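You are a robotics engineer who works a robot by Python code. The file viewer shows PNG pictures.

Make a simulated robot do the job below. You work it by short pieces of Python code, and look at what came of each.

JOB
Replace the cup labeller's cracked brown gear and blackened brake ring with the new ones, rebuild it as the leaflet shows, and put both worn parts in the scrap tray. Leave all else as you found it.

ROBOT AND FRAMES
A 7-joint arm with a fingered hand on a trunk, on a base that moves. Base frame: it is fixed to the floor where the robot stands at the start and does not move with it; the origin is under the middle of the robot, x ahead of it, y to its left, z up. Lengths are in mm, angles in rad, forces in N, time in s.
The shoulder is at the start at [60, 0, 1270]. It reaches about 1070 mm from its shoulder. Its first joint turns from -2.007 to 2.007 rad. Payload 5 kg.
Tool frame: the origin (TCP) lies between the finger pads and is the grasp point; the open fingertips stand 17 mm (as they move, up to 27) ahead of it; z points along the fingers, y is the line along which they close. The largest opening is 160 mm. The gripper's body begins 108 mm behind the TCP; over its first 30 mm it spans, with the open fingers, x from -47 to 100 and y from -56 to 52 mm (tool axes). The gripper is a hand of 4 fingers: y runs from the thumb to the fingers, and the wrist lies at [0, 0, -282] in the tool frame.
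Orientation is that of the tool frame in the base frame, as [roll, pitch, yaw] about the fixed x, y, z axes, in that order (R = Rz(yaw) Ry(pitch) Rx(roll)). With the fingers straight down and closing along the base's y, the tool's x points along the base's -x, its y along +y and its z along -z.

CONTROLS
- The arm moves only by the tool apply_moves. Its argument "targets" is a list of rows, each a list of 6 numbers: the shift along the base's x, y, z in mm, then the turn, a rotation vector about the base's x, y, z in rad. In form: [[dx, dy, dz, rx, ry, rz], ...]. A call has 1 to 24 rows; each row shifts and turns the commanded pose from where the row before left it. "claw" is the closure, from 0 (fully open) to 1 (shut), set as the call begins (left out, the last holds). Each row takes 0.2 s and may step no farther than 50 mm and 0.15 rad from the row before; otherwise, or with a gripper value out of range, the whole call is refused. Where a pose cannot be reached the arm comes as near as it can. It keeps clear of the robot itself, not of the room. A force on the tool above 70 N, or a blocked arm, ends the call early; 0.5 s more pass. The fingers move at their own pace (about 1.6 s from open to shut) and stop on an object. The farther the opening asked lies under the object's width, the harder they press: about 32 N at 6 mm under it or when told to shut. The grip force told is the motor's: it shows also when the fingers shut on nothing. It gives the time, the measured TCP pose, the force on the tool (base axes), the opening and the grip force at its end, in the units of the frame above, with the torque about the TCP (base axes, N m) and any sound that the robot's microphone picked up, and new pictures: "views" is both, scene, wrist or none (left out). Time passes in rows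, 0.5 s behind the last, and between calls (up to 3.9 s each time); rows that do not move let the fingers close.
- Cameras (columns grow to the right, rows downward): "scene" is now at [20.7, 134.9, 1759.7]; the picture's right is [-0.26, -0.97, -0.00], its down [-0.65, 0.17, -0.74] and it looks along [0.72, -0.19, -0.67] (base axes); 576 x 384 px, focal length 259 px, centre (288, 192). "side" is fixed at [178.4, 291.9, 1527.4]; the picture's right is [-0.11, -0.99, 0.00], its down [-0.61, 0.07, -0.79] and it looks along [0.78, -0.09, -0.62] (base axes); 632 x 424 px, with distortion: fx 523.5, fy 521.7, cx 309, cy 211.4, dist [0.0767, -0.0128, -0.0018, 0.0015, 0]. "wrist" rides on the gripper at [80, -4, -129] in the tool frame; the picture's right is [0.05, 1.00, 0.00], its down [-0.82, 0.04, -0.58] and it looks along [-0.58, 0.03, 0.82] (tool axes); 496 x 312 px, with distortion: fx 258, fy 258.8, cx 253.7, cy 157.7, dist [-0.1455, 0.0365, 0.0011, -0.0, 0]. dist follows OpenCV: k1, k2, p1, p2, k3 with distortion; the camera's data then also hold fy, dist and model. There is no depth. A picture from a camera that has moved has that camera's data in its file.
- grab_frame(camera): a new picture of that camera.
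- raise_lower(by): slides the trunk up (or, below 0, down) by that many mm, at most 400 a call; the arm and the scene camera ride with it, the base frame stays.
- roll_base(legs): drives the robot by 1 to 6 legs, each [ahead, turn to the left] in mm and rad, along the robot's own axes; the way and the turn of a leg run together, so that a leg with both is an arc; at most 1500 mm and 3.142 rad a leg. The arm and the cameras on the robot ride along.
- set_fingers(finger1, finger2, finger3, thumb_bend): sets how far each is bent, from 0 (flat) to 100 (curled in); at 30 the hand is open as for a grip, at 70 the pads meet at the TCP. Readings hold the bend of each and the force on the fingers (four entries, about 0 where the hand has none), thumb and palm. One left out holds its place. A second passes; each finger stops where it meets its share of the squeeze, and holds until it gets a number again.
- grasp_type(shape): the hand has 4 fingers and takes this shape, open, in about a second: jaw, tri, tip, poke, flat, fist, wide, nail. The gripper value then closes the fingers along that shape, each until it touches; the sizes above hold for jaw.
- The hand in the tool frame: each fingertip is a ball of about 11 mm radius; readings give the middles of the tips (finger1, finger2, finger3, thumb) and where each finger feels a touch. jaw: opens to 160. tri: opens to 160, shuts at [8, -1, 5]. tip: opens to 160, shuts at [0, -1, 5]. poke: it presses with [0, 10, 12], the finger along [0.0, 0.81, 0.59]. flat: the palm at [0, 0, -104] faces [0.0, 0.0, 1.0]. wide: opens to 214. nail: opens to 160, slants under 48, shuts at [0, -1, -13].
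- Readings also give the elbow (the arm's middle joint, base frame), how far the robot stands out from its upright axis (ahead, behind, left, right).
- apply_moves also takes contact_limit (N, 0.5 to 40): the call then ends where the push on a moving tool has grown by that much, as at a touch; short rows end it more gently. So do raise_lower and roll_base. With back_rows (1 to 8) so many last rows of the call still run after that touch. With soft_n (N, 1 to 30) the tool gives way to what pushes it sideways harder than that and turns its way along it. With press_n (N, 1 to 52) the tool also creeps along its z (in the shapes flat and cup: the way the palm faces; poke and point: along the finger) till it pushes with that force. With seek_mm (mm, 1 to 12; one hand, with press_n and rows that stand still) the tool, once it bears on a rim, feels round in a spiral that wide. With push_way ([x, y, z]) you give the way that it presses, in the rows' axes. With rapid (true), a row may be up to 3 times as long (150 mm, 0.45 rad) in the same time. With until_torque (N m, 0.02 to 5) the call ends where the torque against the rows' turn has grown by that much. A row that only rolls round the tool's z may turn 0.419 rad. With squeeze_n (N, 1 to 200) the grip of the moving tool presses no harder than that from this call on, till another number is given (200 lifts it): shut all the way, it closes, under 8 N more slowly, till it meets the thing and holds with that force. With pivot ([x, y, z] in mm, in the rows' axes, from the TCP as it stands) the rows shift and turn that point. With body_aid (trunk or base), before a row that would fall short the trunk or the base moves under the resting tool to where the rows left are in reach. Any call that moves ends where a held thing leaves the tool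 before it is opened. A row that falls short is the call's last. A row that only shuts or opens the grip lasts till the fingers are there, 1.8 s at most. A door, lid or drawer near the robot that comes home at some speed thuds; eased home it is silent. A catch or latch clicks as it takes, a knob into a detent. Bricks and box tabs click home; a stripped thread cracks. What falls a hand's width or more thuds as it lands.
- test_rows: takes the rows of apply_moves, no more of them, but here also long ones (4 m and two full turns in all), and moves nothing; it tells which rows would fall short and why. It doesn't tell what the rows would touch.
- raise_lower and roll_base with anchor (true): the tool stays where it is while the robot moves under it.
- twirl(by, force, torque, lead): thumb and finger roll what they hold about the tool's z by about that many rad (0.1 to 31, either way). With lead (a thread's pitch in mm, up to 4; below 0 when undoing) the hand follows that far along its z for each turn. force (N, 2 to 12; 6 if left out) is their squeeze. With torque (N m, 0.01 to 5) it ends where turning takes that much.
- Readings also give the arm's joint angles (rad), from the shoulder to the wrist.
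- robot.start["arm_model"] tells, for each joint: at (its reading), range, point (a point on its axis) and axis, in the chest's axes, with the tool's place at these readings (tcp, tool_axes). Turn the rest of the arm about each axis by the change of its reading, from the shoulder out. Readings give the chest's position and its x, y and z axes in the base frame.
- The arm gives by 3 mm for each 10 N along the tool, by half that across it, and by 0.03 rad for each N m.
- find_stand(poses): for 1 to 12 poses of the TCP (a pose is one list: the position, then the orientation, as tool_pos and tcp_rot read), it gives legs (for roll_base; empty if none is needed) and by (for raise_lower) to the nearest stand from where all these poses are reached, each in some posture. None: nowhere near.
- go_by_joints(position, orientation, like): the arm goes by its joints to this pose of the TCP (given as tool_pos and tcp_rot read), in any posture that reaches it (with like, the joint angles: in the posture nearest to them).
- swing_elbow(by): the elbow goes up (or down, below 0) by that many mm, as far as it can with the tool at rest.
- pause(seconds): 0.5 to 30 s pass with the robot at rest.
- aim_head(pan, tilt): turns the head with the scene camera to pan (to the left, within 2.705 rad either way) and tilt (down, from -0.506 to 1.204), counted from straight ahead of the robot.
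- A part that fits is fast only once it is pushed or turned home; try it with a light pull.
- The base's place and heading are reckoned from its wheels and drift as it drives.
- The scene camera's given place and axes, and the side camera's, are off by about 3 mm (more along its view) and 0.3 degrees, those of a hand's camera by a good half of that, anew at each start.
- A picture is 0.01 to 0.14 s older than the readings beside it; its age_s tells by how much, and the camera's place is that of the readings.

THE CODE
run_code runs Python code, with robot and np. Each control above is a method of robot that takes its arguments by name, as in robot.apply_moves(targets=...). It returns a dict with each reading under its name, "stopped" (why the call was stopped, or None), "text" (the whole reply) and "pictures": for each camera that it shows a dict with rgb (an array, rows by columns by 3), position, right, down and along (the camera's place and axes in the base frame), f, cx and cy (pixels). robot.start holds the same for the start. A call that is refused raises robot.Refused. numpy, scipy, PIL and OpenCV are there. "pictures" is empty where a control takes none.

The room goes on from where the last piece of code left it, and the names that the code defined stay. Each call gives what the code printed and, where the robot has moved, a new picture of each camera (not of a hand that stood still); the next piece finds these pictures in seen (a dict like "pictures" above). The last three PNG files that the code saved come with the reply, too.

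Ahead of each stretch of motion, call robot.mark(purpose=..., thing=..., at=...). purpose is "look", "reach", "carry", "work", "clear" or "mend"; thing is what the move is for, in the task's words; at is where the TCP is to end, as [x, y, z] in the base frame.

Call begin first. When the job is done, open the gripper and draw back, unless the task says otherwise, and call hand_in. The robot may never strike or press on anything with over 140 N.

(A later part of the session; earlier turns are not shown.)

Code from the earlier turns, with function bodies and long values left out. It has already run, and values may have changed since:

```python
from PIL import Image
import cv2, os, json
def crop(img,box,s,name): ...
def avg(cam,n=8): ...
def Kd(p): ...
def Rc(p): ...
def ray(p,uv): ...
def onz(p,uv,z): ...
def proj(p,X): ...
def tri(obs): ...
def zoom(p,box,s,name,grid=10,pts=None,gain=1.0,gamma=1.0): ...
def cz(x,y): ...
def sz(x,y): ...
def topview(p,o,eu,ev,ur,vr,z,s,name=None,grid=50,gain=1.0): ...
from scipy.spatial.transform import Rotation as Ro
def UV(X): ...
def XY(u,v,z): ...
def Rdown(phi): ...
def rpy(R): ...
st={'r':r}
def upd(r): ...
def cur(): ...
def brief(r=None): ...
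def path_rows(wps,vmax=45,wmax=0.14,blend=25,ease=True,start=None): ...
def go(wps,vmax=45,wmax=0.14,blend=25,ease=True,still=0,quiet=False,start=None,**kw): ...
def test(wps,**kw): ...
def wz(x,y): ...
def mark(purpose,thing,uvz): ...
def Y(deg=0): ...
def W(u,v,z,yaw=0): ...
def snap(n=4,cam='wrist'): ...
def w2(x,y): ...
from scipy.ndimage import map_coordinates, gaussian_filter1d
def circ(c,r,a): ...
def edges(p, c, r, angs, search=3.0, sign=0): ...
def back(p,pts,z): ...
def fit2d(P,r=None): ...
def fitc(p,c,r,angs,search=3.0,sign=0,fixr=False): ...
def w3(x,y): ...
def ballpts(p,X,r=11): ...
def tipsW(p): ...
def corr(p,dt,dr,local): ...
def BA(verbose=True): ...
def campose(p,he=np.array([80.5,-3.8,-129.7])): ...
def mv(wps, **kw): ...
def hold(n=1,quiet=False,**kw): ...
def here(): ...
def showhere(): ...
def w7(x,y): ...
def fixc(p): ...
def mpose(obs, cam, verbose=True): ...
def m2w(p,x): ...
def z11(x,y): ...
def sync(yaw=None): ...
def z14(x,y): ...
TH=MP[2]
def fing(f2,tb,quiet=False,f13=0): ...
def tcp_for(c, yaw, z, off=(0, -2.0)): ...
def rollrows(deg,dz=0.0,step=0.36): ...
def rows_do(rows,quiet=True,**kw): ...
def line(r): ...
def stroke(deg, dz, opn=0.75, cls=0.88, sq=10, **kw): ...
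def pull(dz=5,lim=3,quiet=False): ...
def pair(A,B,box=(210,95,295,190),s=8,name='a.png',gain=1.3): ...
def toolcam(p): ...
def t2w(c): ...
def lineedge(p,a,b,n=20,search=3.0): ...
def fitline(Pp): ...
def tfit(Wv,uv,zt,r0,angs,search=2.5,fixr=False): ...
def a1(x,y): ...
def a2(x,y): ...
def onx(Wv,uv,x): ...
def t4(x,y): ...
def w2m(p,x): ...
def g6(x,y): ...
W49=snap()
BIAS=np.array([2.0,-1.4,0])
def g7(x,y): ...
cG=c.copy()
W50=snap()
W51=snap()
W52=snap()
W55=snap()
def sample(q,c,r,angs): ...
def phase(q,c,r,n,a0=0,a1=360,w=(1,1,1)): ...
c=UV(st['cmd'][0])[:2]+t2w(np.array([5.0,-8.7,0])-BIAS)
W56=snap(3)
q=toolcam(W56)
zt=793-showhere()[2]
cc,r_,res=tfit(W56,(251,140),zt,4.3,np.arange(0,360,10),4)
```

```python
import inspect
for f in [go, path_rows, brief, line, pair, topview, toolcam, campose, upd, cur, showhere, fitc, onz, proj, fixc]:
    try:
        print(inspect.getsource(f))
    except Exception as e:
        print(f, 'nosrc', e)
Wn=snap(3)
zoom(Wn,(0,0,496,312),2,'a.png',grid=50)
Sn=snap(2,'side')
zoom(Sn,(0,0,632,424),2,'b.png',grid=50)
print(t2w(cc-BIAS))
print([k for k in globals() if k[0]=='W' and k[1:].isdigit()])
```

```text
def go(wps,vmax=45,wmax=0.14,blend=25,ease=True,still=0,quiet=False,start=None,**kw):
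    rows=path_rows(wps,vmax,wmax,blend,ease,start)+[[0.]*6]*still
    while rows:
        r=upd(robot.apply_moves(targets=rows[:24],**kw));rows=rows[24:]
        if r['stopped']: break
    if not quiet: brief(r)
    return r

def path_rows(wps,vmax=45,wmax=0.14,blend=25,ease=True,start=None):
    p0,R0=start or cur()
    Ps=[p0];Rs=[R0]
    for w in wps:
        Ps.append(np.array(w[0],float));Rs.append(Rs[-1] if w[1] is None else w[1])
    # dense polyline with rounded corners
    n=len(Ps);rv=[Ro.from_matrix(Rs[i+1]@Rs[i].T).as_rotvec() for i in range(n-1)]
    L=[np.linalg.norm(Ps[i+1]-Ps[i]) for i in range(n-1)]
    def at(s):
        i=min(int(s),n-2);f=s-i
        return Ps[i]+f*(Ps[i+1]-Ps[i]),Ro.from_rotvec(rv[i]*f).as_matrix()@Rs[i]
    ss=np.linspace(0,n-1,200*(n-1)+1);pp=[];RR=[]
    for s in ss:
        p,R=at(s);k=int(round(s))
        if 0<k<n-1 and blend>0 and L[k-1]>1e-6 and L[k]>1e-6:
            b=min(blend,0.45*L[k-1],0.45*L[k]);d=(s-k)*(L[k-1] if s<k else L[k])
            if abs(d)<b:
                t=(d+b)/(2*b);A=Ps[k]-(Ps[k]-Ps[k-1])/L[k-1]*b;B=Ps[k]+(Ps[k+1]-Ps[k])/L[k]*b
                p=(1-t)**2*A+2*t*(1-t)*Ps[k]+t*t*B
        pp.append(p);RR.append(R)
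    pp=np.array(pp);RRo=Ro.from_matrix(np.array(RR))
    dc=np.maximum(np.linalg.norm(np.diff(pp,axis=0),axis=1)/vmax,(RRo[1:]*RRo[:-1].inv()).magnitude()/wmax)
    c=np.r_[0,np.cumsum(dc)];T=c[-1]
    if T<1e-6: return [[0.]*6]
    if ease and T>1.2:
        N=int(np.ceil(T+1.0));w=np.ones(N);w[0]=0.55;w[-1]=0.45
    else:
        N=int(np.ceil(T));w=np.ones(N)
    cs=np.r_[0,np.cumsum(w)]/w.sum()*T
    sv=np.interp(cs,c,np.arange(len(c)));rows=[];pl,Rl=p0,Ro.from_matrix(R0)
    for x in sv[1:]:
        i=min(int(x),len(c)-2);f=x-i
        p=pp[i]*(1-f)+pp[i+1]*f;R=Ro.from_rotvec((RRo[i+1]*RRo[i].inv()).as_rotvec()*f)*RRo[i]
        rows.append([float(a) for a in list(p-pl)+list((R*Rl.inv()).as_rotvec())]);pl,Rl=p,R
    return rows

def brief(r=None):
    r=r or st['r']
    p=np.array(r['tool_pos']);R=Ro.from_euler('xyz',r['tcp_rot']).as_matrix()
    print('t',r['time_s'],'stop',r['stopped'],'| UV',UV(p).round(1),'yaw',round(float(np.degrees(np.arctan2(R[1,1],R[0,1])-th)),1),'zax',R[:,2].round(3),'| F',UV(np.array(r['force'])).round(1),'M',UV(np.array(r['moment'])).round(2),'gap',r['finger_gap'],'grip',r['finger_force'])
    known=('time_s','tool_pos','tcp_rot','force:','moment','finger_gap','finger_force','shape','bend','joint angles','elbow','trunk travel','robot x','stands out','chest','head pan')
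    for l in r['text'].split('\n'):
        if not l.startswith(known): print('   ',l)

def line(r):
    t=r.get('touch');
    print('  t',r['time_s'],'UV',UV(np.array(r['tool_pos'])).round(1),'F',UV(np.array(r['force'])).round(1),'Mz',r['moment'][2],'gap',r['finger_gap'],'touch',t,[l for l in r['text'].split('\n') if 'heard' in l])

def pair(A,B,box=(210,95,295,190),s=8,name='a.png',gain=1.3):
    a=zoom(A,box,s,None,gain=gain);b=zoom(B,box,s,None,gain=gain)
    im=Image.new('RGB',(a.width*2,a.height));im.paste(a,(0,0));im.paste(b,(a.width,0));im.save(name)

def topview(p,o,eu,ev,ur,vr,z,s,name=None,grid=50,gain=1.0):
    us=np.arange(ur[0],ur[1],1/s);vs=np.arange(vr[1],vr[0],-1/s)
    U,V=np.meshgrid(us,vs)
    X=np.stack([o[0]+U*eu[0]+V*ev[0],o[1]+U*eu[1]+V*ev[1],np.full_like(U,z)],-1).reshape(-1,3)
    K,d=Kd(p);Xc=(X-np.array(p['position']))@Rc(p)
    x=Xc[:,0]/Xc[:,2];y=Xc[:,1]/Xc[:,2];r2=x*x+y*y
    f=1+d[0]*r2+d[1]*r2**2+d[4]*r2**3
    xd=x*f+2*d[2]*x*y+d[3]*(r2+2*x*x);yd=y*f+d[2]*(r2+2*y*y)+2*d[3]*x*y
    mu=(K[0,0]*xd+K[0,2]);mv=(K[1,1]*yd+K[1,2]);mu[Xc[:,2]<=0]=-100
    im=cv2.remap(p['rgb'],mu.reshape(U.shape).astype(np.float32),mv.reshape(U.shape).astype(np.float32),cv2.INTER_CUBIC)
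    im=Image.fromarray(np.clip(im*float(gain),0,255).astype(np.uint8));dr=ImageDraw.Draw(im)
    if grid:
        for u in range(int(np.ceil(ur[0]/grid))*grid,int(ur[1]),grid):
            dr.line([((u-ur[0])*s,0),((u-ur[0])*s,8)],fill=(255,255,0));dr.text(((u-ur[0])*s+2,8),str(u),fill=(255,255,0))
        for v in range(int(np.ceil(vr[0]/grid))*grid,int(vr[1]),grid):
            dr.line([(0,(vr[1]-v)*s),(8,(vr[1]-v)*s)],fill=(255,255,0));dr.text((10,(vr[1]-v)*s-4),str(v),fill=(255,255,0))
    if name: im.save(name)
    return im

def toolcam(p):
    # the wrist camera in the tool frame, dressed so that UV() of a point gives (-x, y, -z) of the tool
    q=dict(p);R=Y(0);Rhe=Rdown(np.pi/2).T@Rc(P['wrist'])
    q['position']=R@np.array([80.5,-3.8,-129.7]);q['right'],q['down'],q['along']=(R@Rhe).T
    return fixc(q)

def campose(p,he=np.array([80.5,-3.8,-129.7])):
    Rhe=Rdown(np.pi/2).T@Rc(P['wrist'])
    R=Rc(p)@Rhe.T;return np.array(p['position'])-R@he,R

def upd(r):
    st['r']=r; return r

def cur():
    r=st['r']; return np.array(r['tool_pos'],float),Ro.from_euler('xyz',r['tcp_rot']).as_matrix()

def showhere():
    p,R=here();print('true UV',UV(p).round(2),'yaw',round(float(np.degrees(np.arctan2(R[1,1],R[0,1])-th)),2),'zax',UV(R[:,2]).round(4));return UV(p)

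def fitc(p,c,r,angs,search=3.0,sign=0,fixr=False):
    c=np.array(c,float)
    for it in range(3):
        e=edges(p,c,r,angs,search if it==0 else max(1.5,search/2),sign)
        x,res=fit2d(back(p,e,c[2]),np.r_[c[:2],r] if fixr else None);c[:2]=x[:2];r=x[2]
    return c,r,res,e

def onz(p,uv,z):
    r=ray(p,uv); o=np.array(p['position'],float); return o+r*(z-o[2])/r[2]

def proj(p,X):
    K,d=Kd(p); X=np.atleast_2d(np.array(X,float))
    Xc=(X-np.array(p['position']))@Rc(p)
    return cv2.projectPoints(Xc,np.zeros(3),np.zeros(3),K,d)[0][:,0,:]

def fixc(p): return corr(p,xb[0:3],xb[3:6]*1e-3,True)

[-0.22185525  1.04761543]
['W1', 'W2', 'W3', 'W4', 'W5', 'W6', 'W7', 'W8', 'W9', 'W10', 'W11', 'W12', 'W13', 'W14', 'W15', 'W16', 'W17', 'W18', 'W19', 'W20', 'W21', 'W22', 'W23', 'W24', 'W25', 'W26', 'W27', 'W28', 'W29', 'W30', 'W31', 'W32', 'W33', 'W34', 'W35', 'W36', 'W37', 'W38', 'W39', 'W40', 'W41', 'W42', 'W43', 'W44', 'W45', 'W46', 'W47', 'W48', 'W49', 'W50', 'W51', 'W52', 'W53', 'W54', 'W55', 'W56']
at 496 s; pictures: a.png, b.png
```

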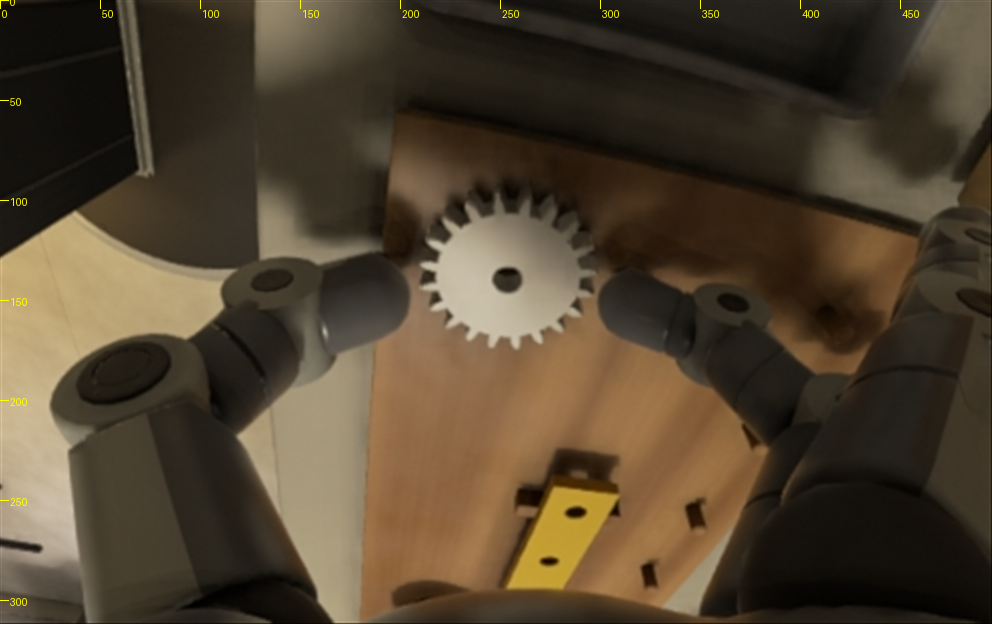

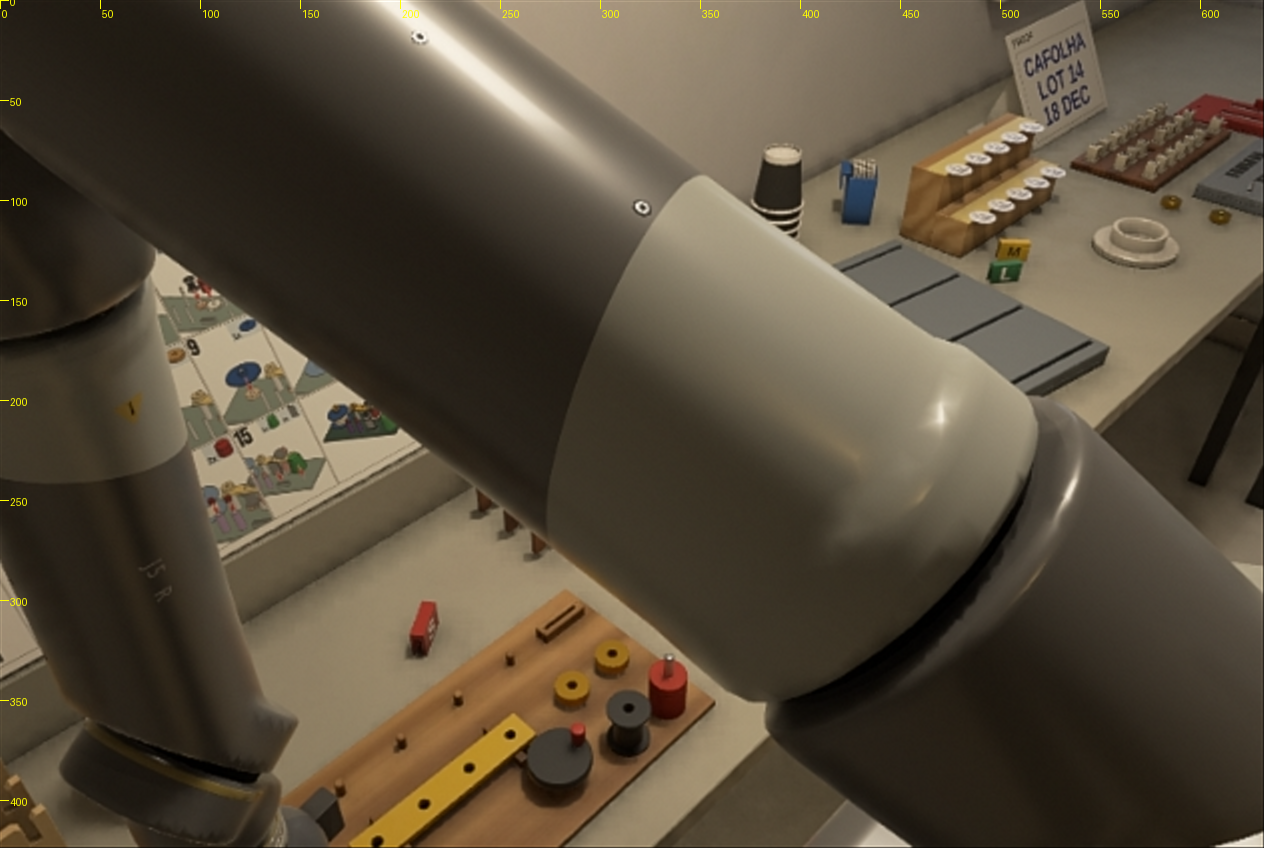

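```python
d=t2w(cc-BIAS); g=np.array([-47.75,689.18])+d
mark('reach','new gear',(g[0],g[1],790))
r=mv([W(g[0],g[1],795,10.3),W(g[0],g[1],784,10.3)],vmax=2.5,contact_limit=2,ease=False,blend=2)
r=hold(4,claw=1.0,squeeze_n=8,press_n=2.5)
print(r['touch'] if 'touch' in r else None)
showhere()
W57=snap(3); pair(W51,W57,box=(190,85,320,200),s=6)
```

```text
t 497.8 stop stopped in row 5: the force on the tool changed by as much as was asked; the commanded pose now lies on the row's line, as far along as the tool got | UV [-48.1 691.8 791.7] yaw 10.4 zax [-0.    -0.003 -1.   ] | F [-0.6  0.6  0.2] M [-0.05  0.02  0.02] gap 53.5 grip 0.0
    finger forces: [0.1, 0.0, 0.0, 0.0, 1.0, 0.1]
    fingertips: [[30.2, 124.7, -15.8], [-0.2, 37.1, -6.9], [-30.3, 123.3, -14.8], [-0.2, -39.5, -10.3]]
    touch: [-, -, -, [2.6, -33.9, 4.9]]
    joints allow a turn about the tool's z of: [4.189, -4.363]
    stopped in row 5: the force on the tool changed by as much as was asked; the commanded pose now lies on the row's line, as far along as the tool got
t 499.7 stop None | UV [-49.4 691.8 792. ] yaw 10.5 zax [ 0.008  0.    -1.   ] | F [0.  0.2 1.6] M [0.11 0.   0.03] gap 46.1 grip 5.0
    mean force: [0.37, 0.22, 2.66]
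    finger forces: [0.0, 3.7, 1.1, 0.1, 4.0, 0.0]
    fingertips: [[30.6, 108.4, -2.9], [-0.2, 31.1, -11.7], [-29.8, 110.3, -3.7], [-0.3, -36.1, -12.2]]
    touch: [-, [-0.1, 26.2, -3.2], [-29.7, 110.9, 4.7], [-0.3, -27.4, -0.9]]
    joints allow a turn about the tool's z of: [4.189, -4.363]
[None, [-0.1, 26.2, -3.2], [-29.7, 110.9, 4.7], [-0.3, -27.4, -0.9]]
true UV [-48.96 689.93 792.21] yaw 10.37 zax [ 0.0012  0.0062 -1.    ]
at 500 s; pictures: scene, wrist, side, a.png
```

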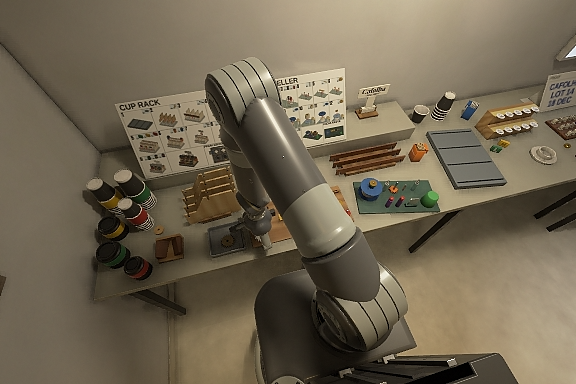

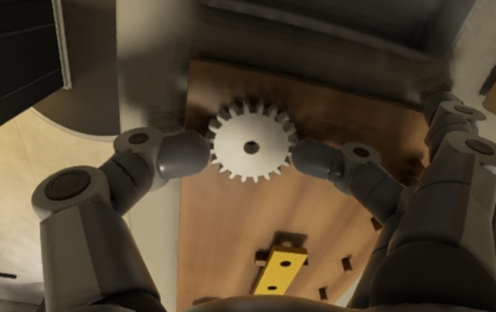

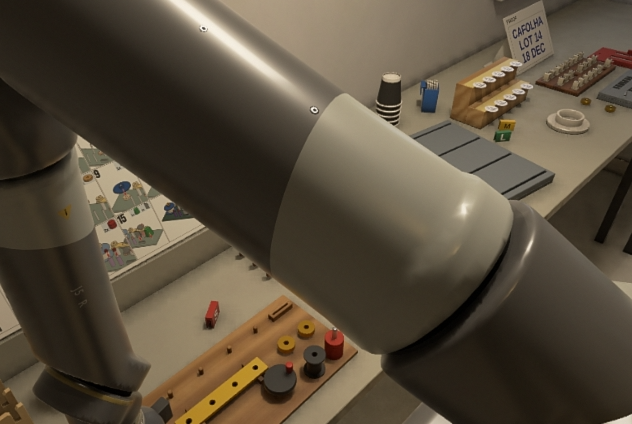

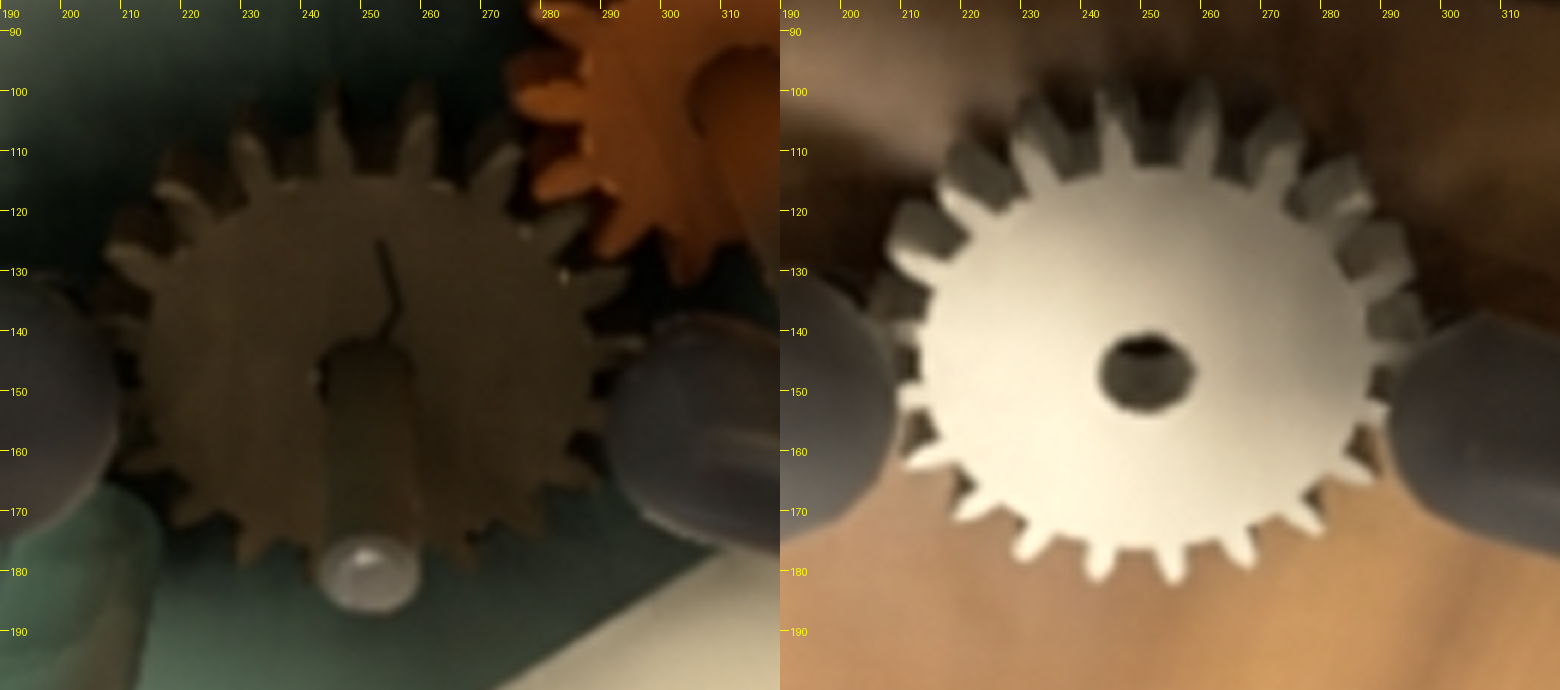

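```python
st['cmd']=(XY(-48.7,690.2,792),Y(10.3))
print(cG,TH)
mark('carry','new gear',(cG[0],cG[1],795.5))
r=mv([W(-48.7,690.2,806,10.3)],vmax=4,ease=True)
W58=snap(3); pair(W52,W58,box=(190,85,320,200),s=6)
```

```text
[593.79022001 746.7133651 ] -12.872601358556647
t 501.0 stop None | UV [-48.1 689.9 805.7] yaw 10.3 zax [ 0.003 -0.002 -1.   ] | F [-1.1  0.7 -0.1] M [-0.02  0.   -0.01] gap 45.9 grip 8.0
    finger forces: [0.0, 5.3, 0.0, 0.0, 5.3, 0.0]
    fingertips: [[29.3, 96.3, 3.7], [0.3, 32.4, -11.8], [-30.2, 94.9, 4.5], [0.1, -34.7, -14.1]]
    touch: [-, [-0.2, 27.1, -1.3], -, [0.2, -27.1, -2.7]]
    joints allow a turn about the tool's z of: [4.189, -4.363]
at 501 s; pictures: scene, wrist, side, a.png
```

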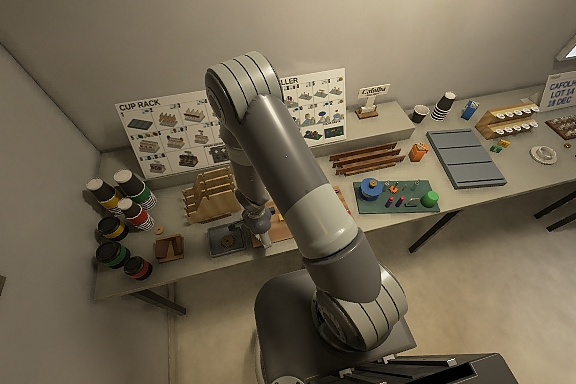

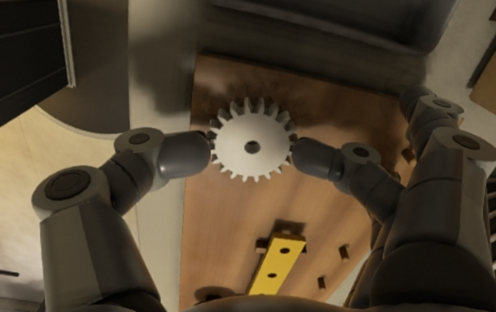

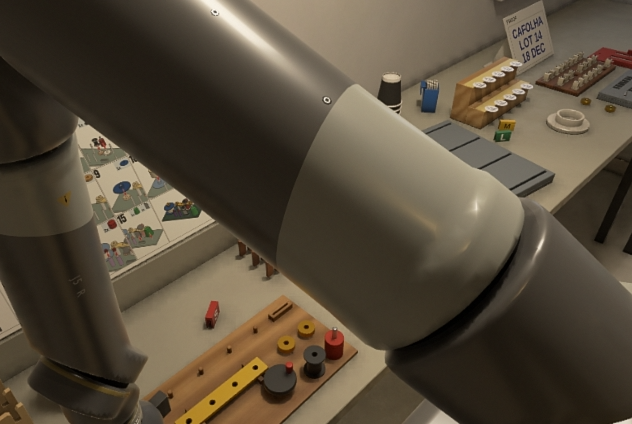

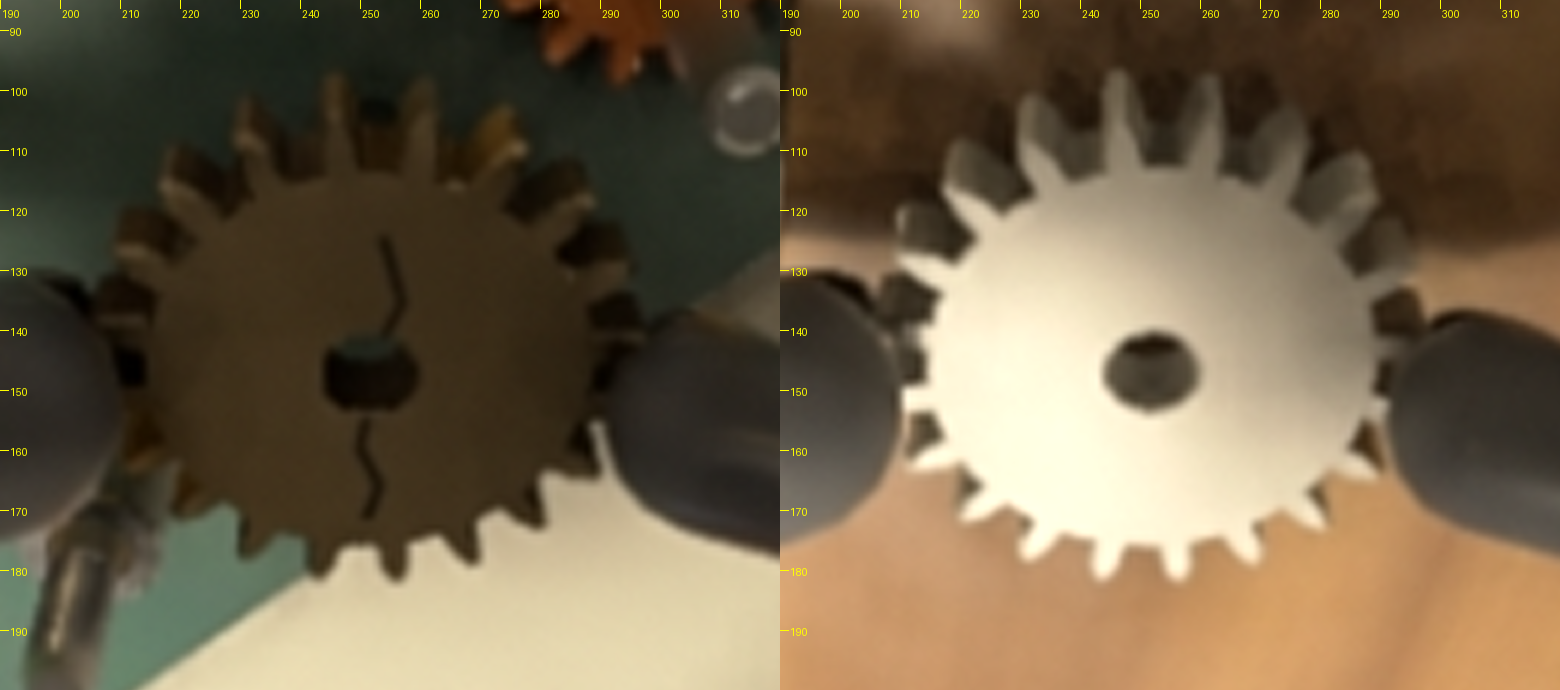

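```python
yg=TH+46
wps=[W(-40,692,912,10.3),W(cG[0]-10,cG[1],912,yg),W(cG[0],cG[1],880,yg),W(cG[0],cG[1],845,yg)]
r=mv(wps,vmax=38,blend=40)
showhere()
W59=snap(4)
a=zoom(W52,(0,0,496,312),1.6,None,grid=50,gain=1.3);b=zoom(W59,(0,0,496,312),1.6,None,grid=50,gain=1.3)
im=Image.new('RGB',(a.width*2,a.height));im.paste(a,(0,0));im.paste(b,(a.width,0));im.save('a.png')
p52,R52=campose(W52);print(UV(p52))
```

```text
t 506.0 stop None | UV [596.8 746.3 845.6] yaw 33.0 zax [ 0.006 -0.001 -1.   ] | F [ 1.  -0.4  0.1] M [-0.01  0.02 -0.02] gap 45.6 grip 7.7
    finger forces: [0.0, 5.1, 0.0, 0.1, 4.9, 0.1]
    fingertips: [[29.3, 96.3, 3.7], [0.3, 32.4, -11.8], [-30.2, 94.9, 4.5], [0.1, -34.7, -14.1]]
    touch: [-, [-0.1, 26.9, -1.0], -, [0.2, -27.4, -2.0]]
    joints allow a turn about the tool's z of: [5.585, -1.745]
true UV [596.01 747.15 845.1 ] yaw 32.82 zax [ 0.0041  0.005  -1.    ]
[594.19449509 746.08892761 842.81152753]
at 506 s; pictures: scene, wrist, side, a.png
```

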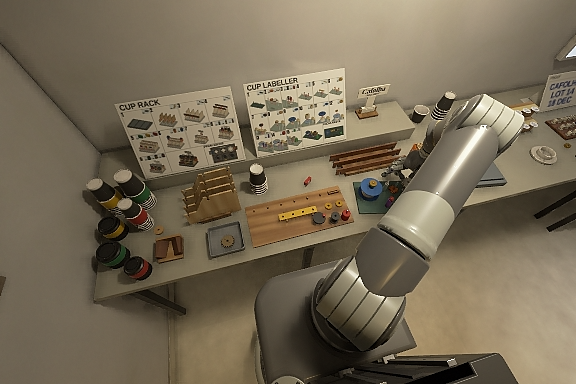

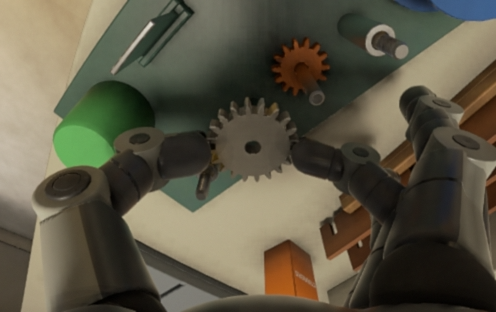

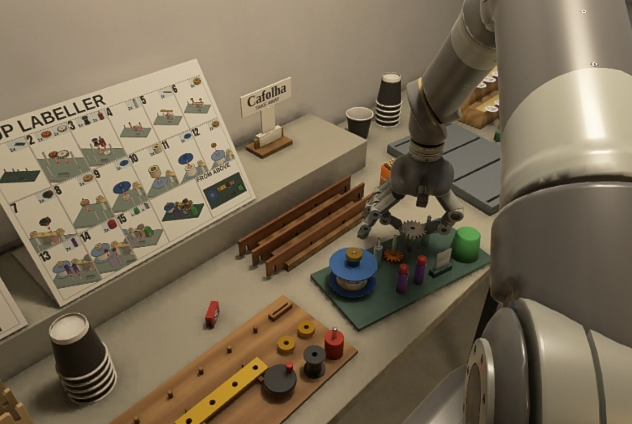

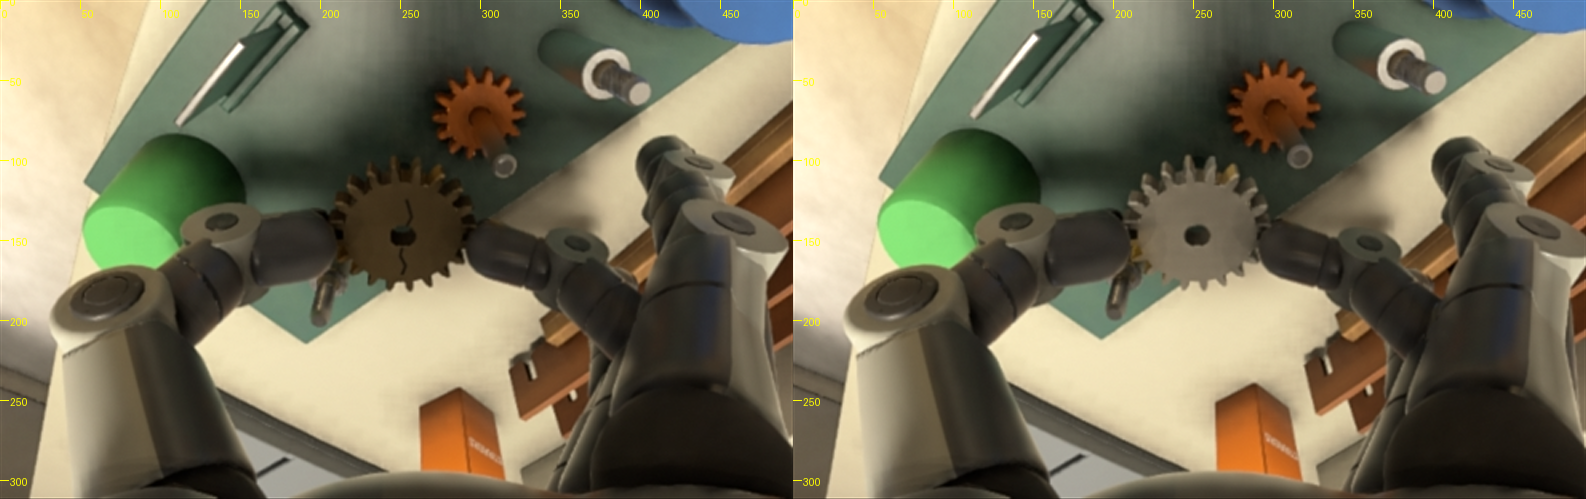

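```python
ims=[zoom(w,(170,0,440,220),2.9,None,grid=20,gain=1.5) for w in (W50,W51,W52,W59)]
im=Image.new('RGB',(ims[0].width*2,ims[0].height*2))
for i,a in enumerate(ims): im.paste(a,((i%2)*a.width,(i//2)*a.height))
im.save('a.png')
for w in (W49,W50,W51,W52,W59):
    p,R=campose(w);print(UV(p).round(2),UV(w['tcp'][0]).round(1) if 'tcp' in w else None, UV(R[:,2]).round(4))
```

```text
[591.92 746.73 807.17] [590.8 746.  808.2] [ 5.0e-04  2.9e-03 -1.0e+00]
[593.27 747.26 795.87] [592.5 744.4 796.3] [-0.0017  0.0017 -1.    ]
[593.3  746.4  794.91] [592.7 744.6 795.8] [-2.0e-04  2.6e-03 -1.0e+00]
[594.19 746.09 842.81] [591.9 747.4 844.7] [-0.0014  0.0042 -1.    ]
[596.01 747.15 845.1 ] [596.8 746.3 845.6] [ 0.0041  0.005  -1.    ]
at 506 s; pictures: a.png
```

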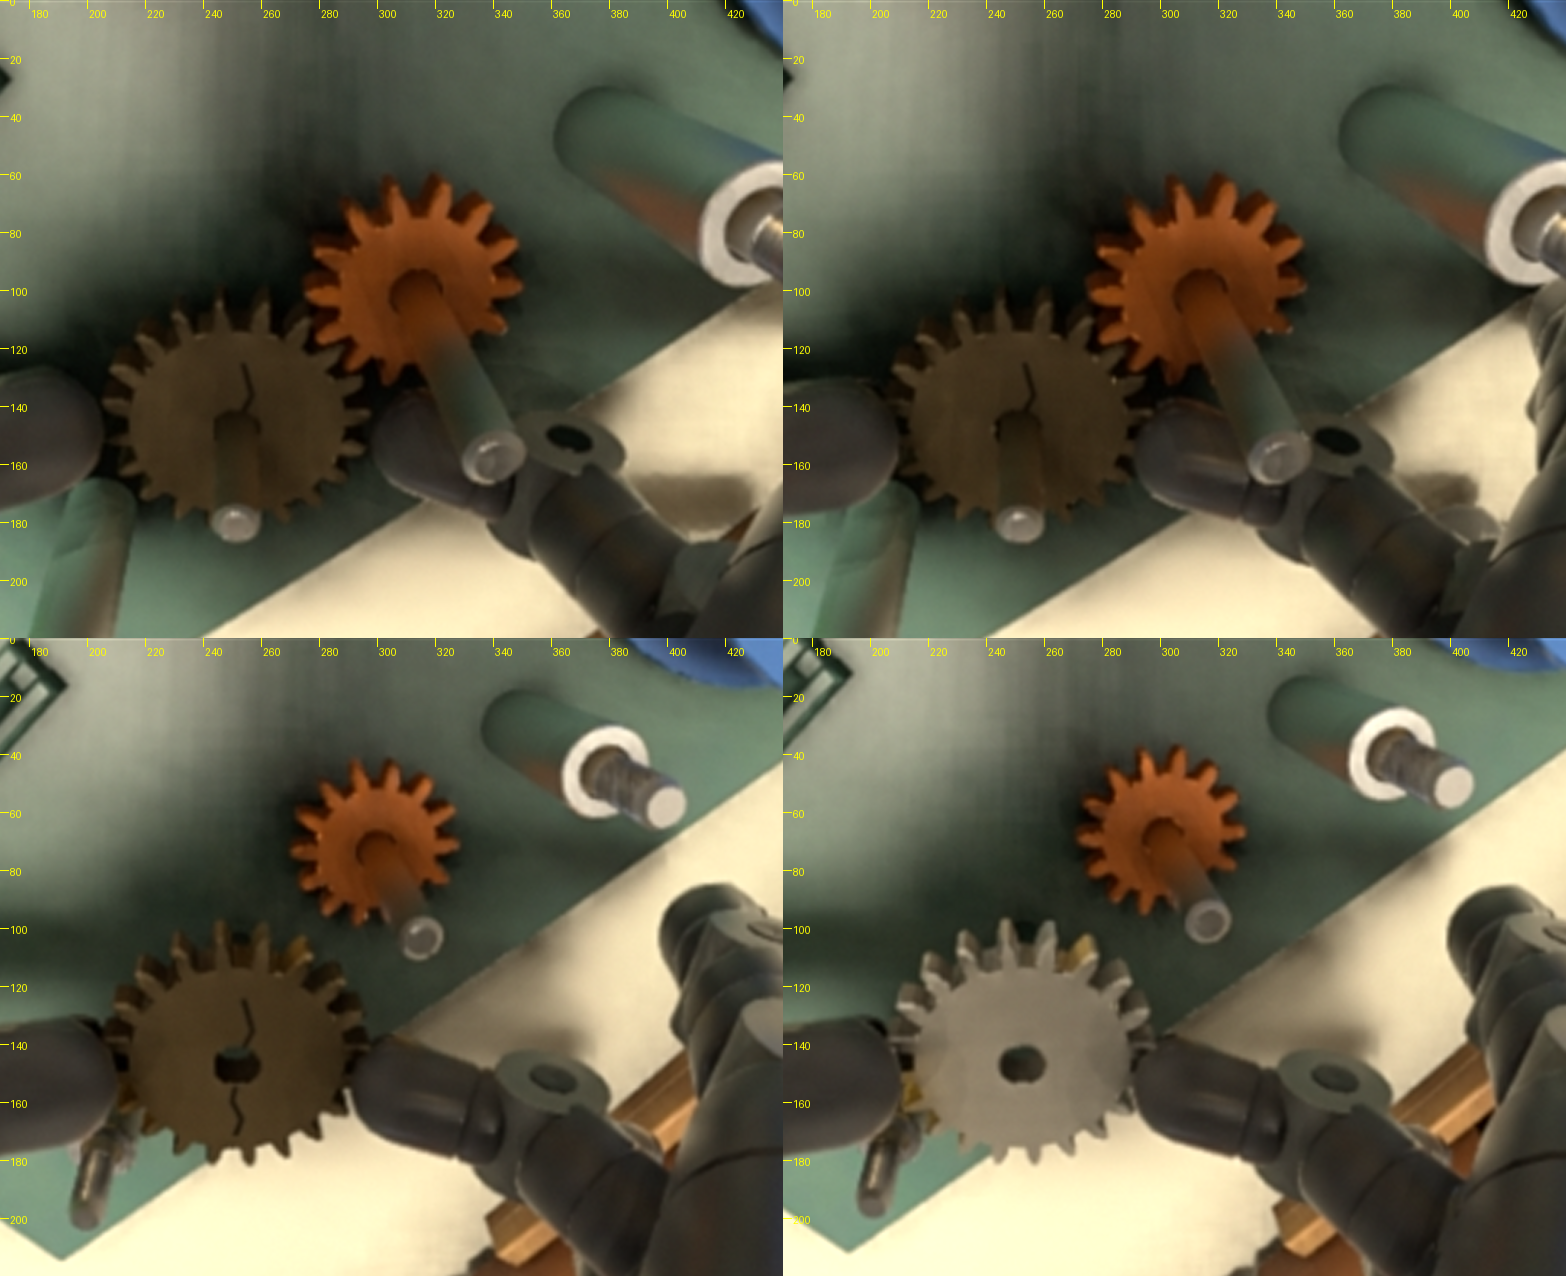

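```python
from scipy.optimize import least_squares
def track(A,B,uv,h=9,srch=12,guess=(0,0)):
    ga=cv2.cvtColor(np.asarray(A['rgb'],np.float32),cv2.COLOR_RGB2GRAY);gb=cv2.cvtColor(np.asarray(B['rgb'],np.float32),cv2.COLOR_RGB2GRAY)
    T=cv2.getRectSubPix(ga,(2*h+1,2*h+1),(float(uv[0]),float(uv[1])))
    S=cv2.getRectSubPix(gb,(2*(h+srch)+1,2*(h+srch)+1),(float(uv[0]+guess[0]),float(uv[1]+guess[1])))
    m=cv2.matchTemplate(S,T,cv2.TM_CCOEFF_NORMED);_,mx,_,l=cv2.minMaxLoc(m);x,y=l
    dx=dy=0
    if 0<x<m.shape[1]-1: dx=0.5*(m[y,x-1]-m[y,x+1])/(m[y,x-1]-2*m[y,x]+m[y,x+1])
    if 0<y<m.shape[0]-1: dy=0.5*(m[y-1,x]-m[y+1,x])/(m[y-1,x]-2*m[y,x]+m[y+1,x])
    return np.array([uv[0]+guess[0]+x-srch+dx,uv[1]+guess[1]+y-srch+dy]),mx
def relpose(A,B,feats,zA,full=False,srch=12,quiet=False):
    # feats: (u,v,z world,half) in A; gives how the scene has moved in the dressed tool frame from A to B
    q=toolcam(A);X=[];U=[]
    for u,v,z,h in feats:
        m,s=track(A,B,(u,v),h,srch)
        if not quiet: print('  ',(u,v),'->',m.round(2),round(s,2))
        if s>0.7: X.append(onz(q,(u,v),z-zA));U.append(m)
    X=np.array(X);U=np.array(U)
    def f(x):
        R=Ro.from_rotvec(np.r_[x[4:6] if full else [0,0],x[3]]*1e-3).as_matrix()
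        e=(proj(q,X@R.T+x[:3])-U).ravel()
        return np.r_[e,x[3:]*0.05]
    s=least_squares(f,np.zeros(6 if full else 4))
    print('scene shift (tool UV)',UV(s.x[:3]).round(2),'rot mrad',s.x[3:].round(1),'res',np.abs(s.fun[:len(U)*2]).max().round(2))
    return UV(s.x[:3])
F52=[(399,57.5,862.4,9),(372,46,841,14),(315,103,849,9),(299,72,799.5,30),(199,198,862.4,8),(191,213,792,10),(56,113,792,8),(184,16,800,10),(110,75,847,8)]
s1=relpose(W52,W59,F52,844);s2=relpose(W52,W59,F52,844,True,quiet=True)
# where is the pin in W51, against the hole
q=toolcam(W51)
pin=UV(onz(q,(251,180.5),829-795.5));ax=UV(onz(q,(340,157.5),849-795.5));print('W51 pin',pin.round(2),'axle',ax.round(2),'d',(pin-ax).round(2))
ax52=UV(onz(q,(315.2,103.2),849-844));sa52=UV(onz(q,(399.2,57.5),862.4-844));print('W52 axle',ax52.round(2),sa52.round(2),'pin then',(ax52+pin-ax).round(2))
```

```text
(399, 57.5) -> [400.65  50.68] 0.96
   (372, 46) -> [373.22  39.92] 0.99
   (315, 103) -> [316.26  97.03] 0.9
   (299, 72) -> [300.25  67.31] 0.93
   (199, 198) -> [200.67 194.29] 0.94
   (191, 213) -> [192.42 210.25] 0.99
   (56, 113) -> [ 57.02 110.35] 0.99
   (184, 16) -> [184.73  11.78] 0.98
   (110, 75) -> [111.13  70.28] 0.97
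scene shift (tool UV) [-2.56  0.73 -1.21] rot mrad [5.1] res 0.55
scene shift (tool UV) [-2.54  0.73 -1.25] rot mrad [5.7 2.2 2. ] res 0.57
W51 pin [ 1.2  -1.57 33.5 ] axle [-28.18  29.96  53.5 ] d [ 29.38 -31.53 -20.  ]
W52 axle [-28.62  30.33   5.  ] [-58.56  60.5   18.4 ] pin then [  0.76  -1.2  -15.  ]
at 506 s; pictures: none, as the robot has not moved
```

```python
d=t2w(np.array([-2.7,0.9]));print(d)
c1=np.array(cG)+d
r=mv([W(c1[0],c1[1],836,yg)],vmax=5)
W60=snap(4)
s=relpose(W52,W60,F52,844,quiet=True,srch=16);print('pin',np.array([0.76,-1.2])+s[:2],'hole',(0.94,-1.4))
pair(W52,W60,box=(190,85,320,200),s=6)
```

```text
[-2.75298743 -0.721845  ]
t 506.8 stop None | UV [592.2 747.1 835.7] yaw 33.4 zax [ 0.006 -0.    -1.   ] | F [-0.5  1.1  0.1] M [-0.03  0.03 -0.01] gap 45.6 grip 8.4
    finger forces: [0.0, 5.3, 0.0, 0.0, 5.0, 0.0]
    fingertips: [[29.3, 96.3, 3.7], [0.3, 32.4, -11.8], [-30.2, 94.9, 4.5], [0.1, -34.7, -14.1]]
    touch: [-, [-0.4, 26.4, -1.4], -, [0.6, -26.8, -1.3]]
    joints allow a turn about the tool's z of: [5.411, -1.745]
scene shift (tool UV) [ 0.82 -0.7   6.61] rot mrad [-0.1] res 1.54
pin [ 1.58097668 -1.89763514] hole (0.94, -1.4)
at 507 s; pictures: scene, wrist, side, a.png
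```

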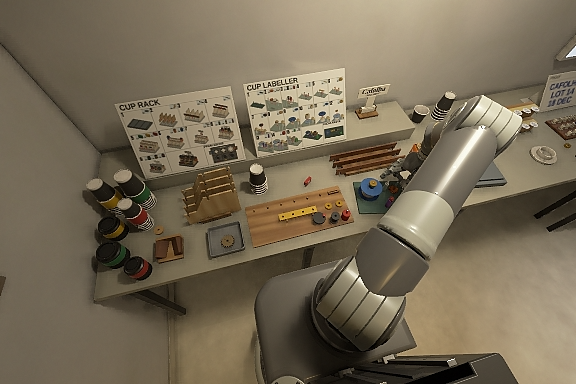

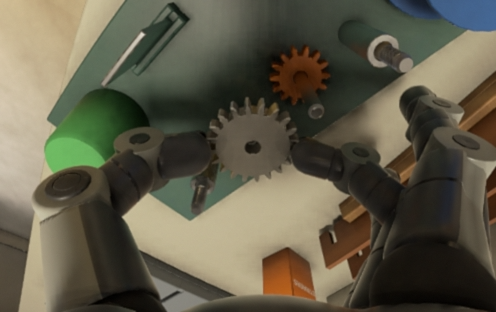

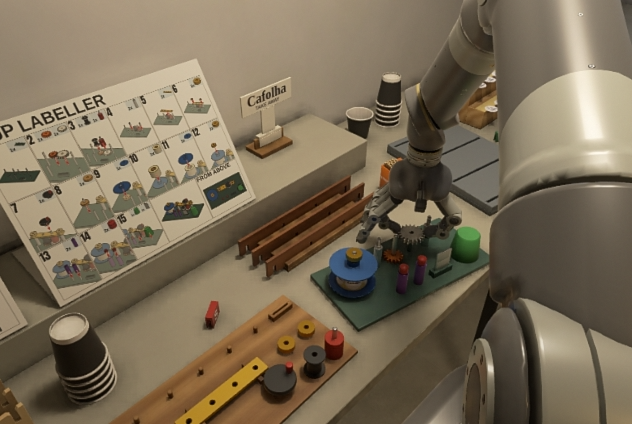

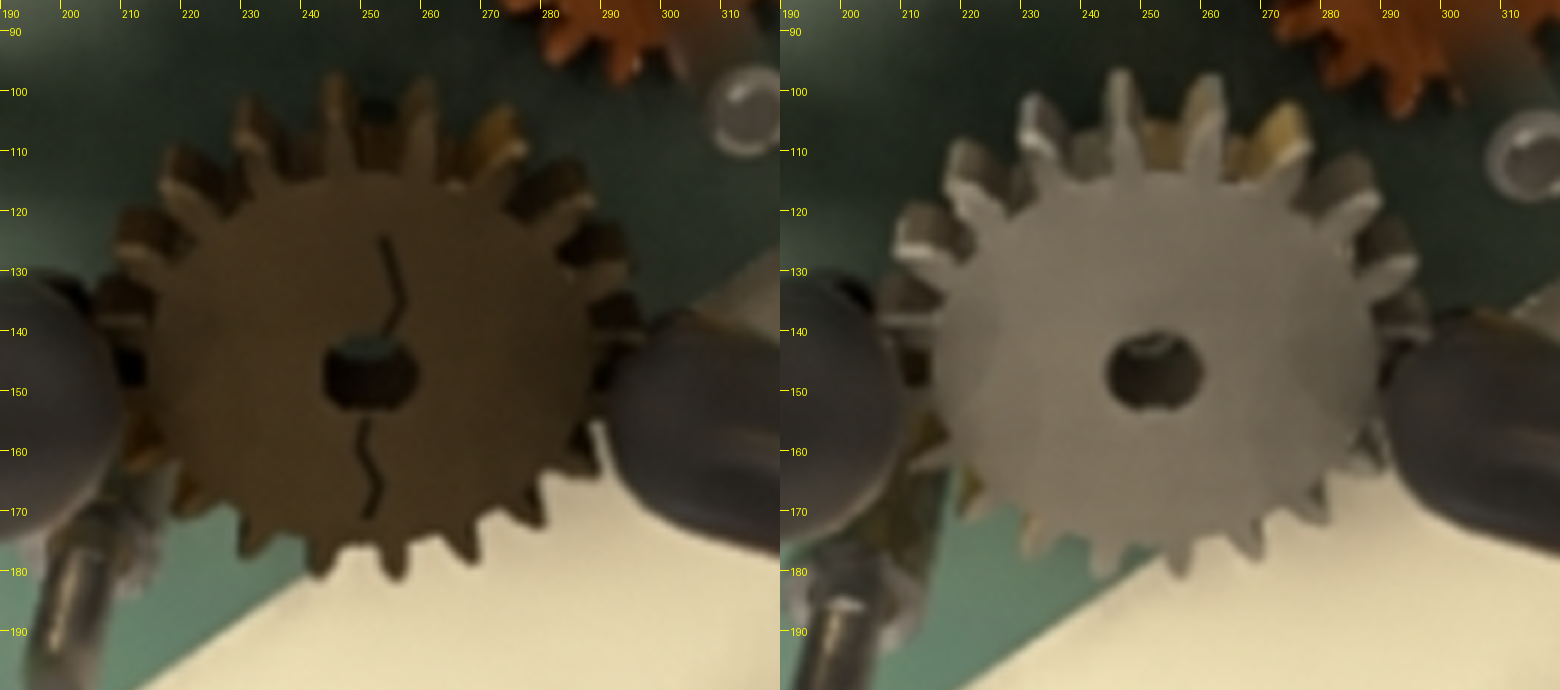

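```python
c2=c1+t2w(np.array([0.4,-0.4]))
r=mv([W(c2[0],c2[1],834,yg),W(c2[0],c2[1],812,yg)],vmax=3,contact_limit=3,ease=False,blend=1)
W61=snap(3)
pair(W51,W61,box=(190,60,360,200),s=4.5)
```

```text
t 508.8 stop stopped in row 8: the force on the tool changed by as much as was asked; the commanded pose now lies on the row's line, as far along as the tool got | UV [592.2 746.4 820.7] yaw 33.4 zax [ 0.006 -0.    -1.   ] | F [ 0.4  0.2 -0.4] M [-0.    0.01 -0.01] gap 45.6 grip 8.6
    finger forces: [0.0, 5.2, 0.1, 0.1, 5.6, 0.0]
    fingertips: [[29.3, 96.3, 3.7], [0.3, 32.4, -11.8], [-30.2, 94.9, 4.5], [0.1, -34.7, -14.1]]
    touch: [-, [0.2, 27.4, -0.7], -, [0.4, -27.0, -1.7]]
    joints allow a turn about the tool's z of: [5.411, -1.745]
    stopped in row 8: the force on the tool changed by as much as was asked; the commanded pose now lies on the row's line, as far along as the tool got
at 509 s; pictures: scene, wrist, side, a.png
```

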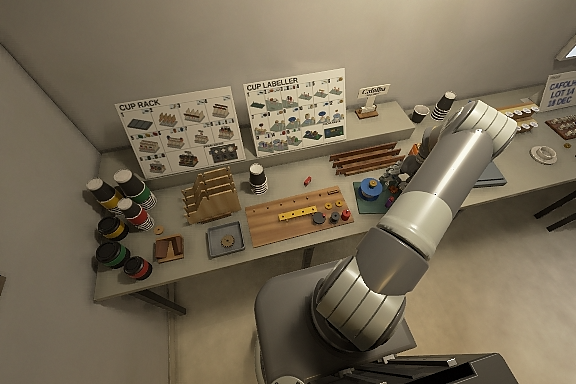

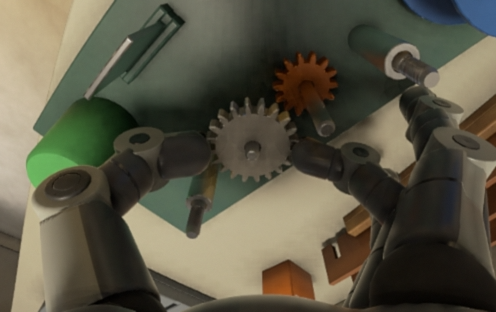

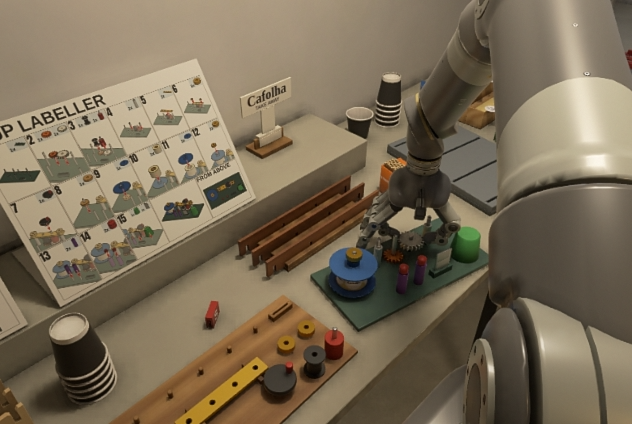

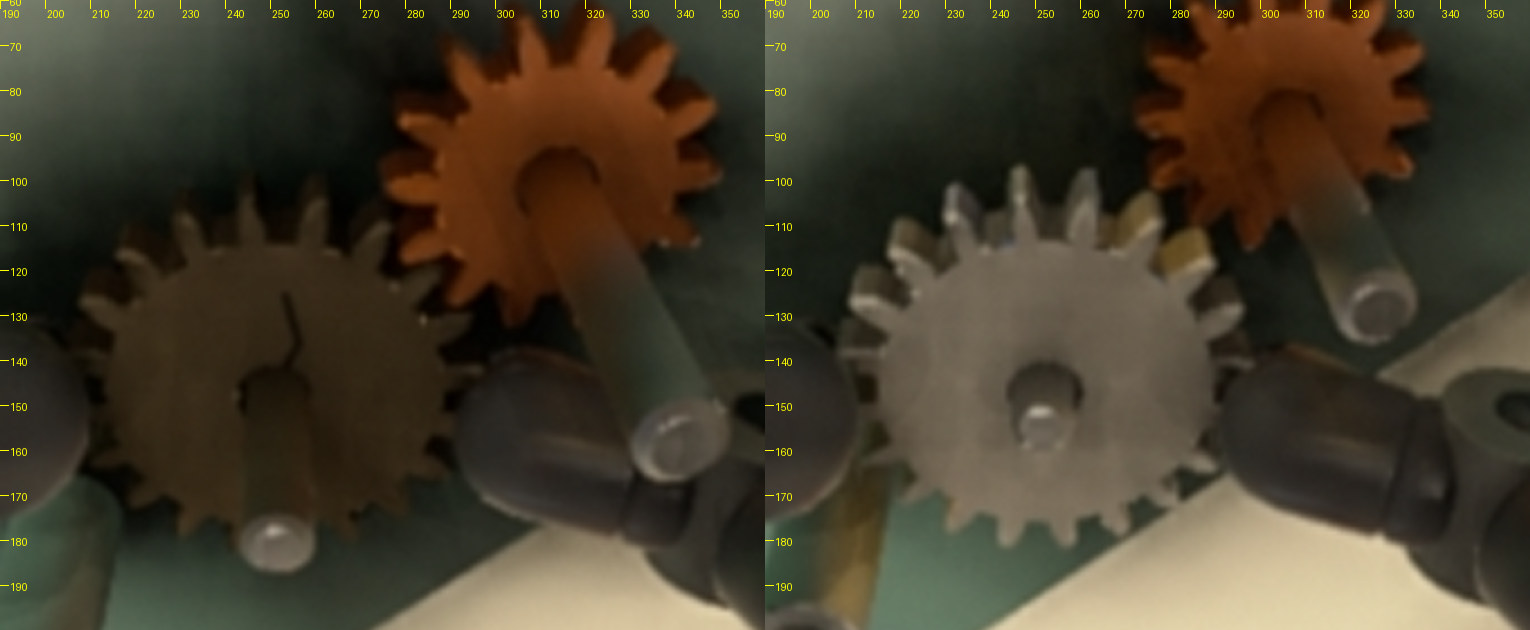

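```python
st['cmd']=(XY(c2[0],c2[1],820.5),Y(yg))
r=mv([W(c2[0],c2[1],794.5,yg)],vmax=4,contact_limit=5,ease=False)
W62=snap(3)
pair(W51,W62,box=(190,60,360,200),s=4.5)
```

```text
t 510.6 stop stopped in row 6: the force on the tool changed by as much as was asked; the commanded pose now lies on the row's line, as far along as the tool got | UV [593. 746. 804.] yaw 33.4 zax [ 0.006  0.004 -1.   ] | F [ 2.8 -1.   3.4] M [ 0.12  0.16 -0.02] gap 45.8 grip 8.1
    finger forces: [1.6, 5.2, 0.0, 0.0, 6.4, 0.1]
    fingertips: [[29.3, 96.3, 3.7], [0.3, 32.4, -11.8], [-30.2, 94.9, 4.5], [0.1, -34.7, -14.1]]
    touch: [[29.1, 96.3, 13.0], [-0.7, 27.1, -1.0], -, [0.2, -27.1, -2.5]]
    joints allow a turn about the tool's z of: [5.411, -1.745]
    stopped in row 6: the force on the tool changed by as much as was asked; the commanded pose now lies on the row's line, as far along as the tool got
at 511 s; pictures: scene, wrist, side, a.png
```

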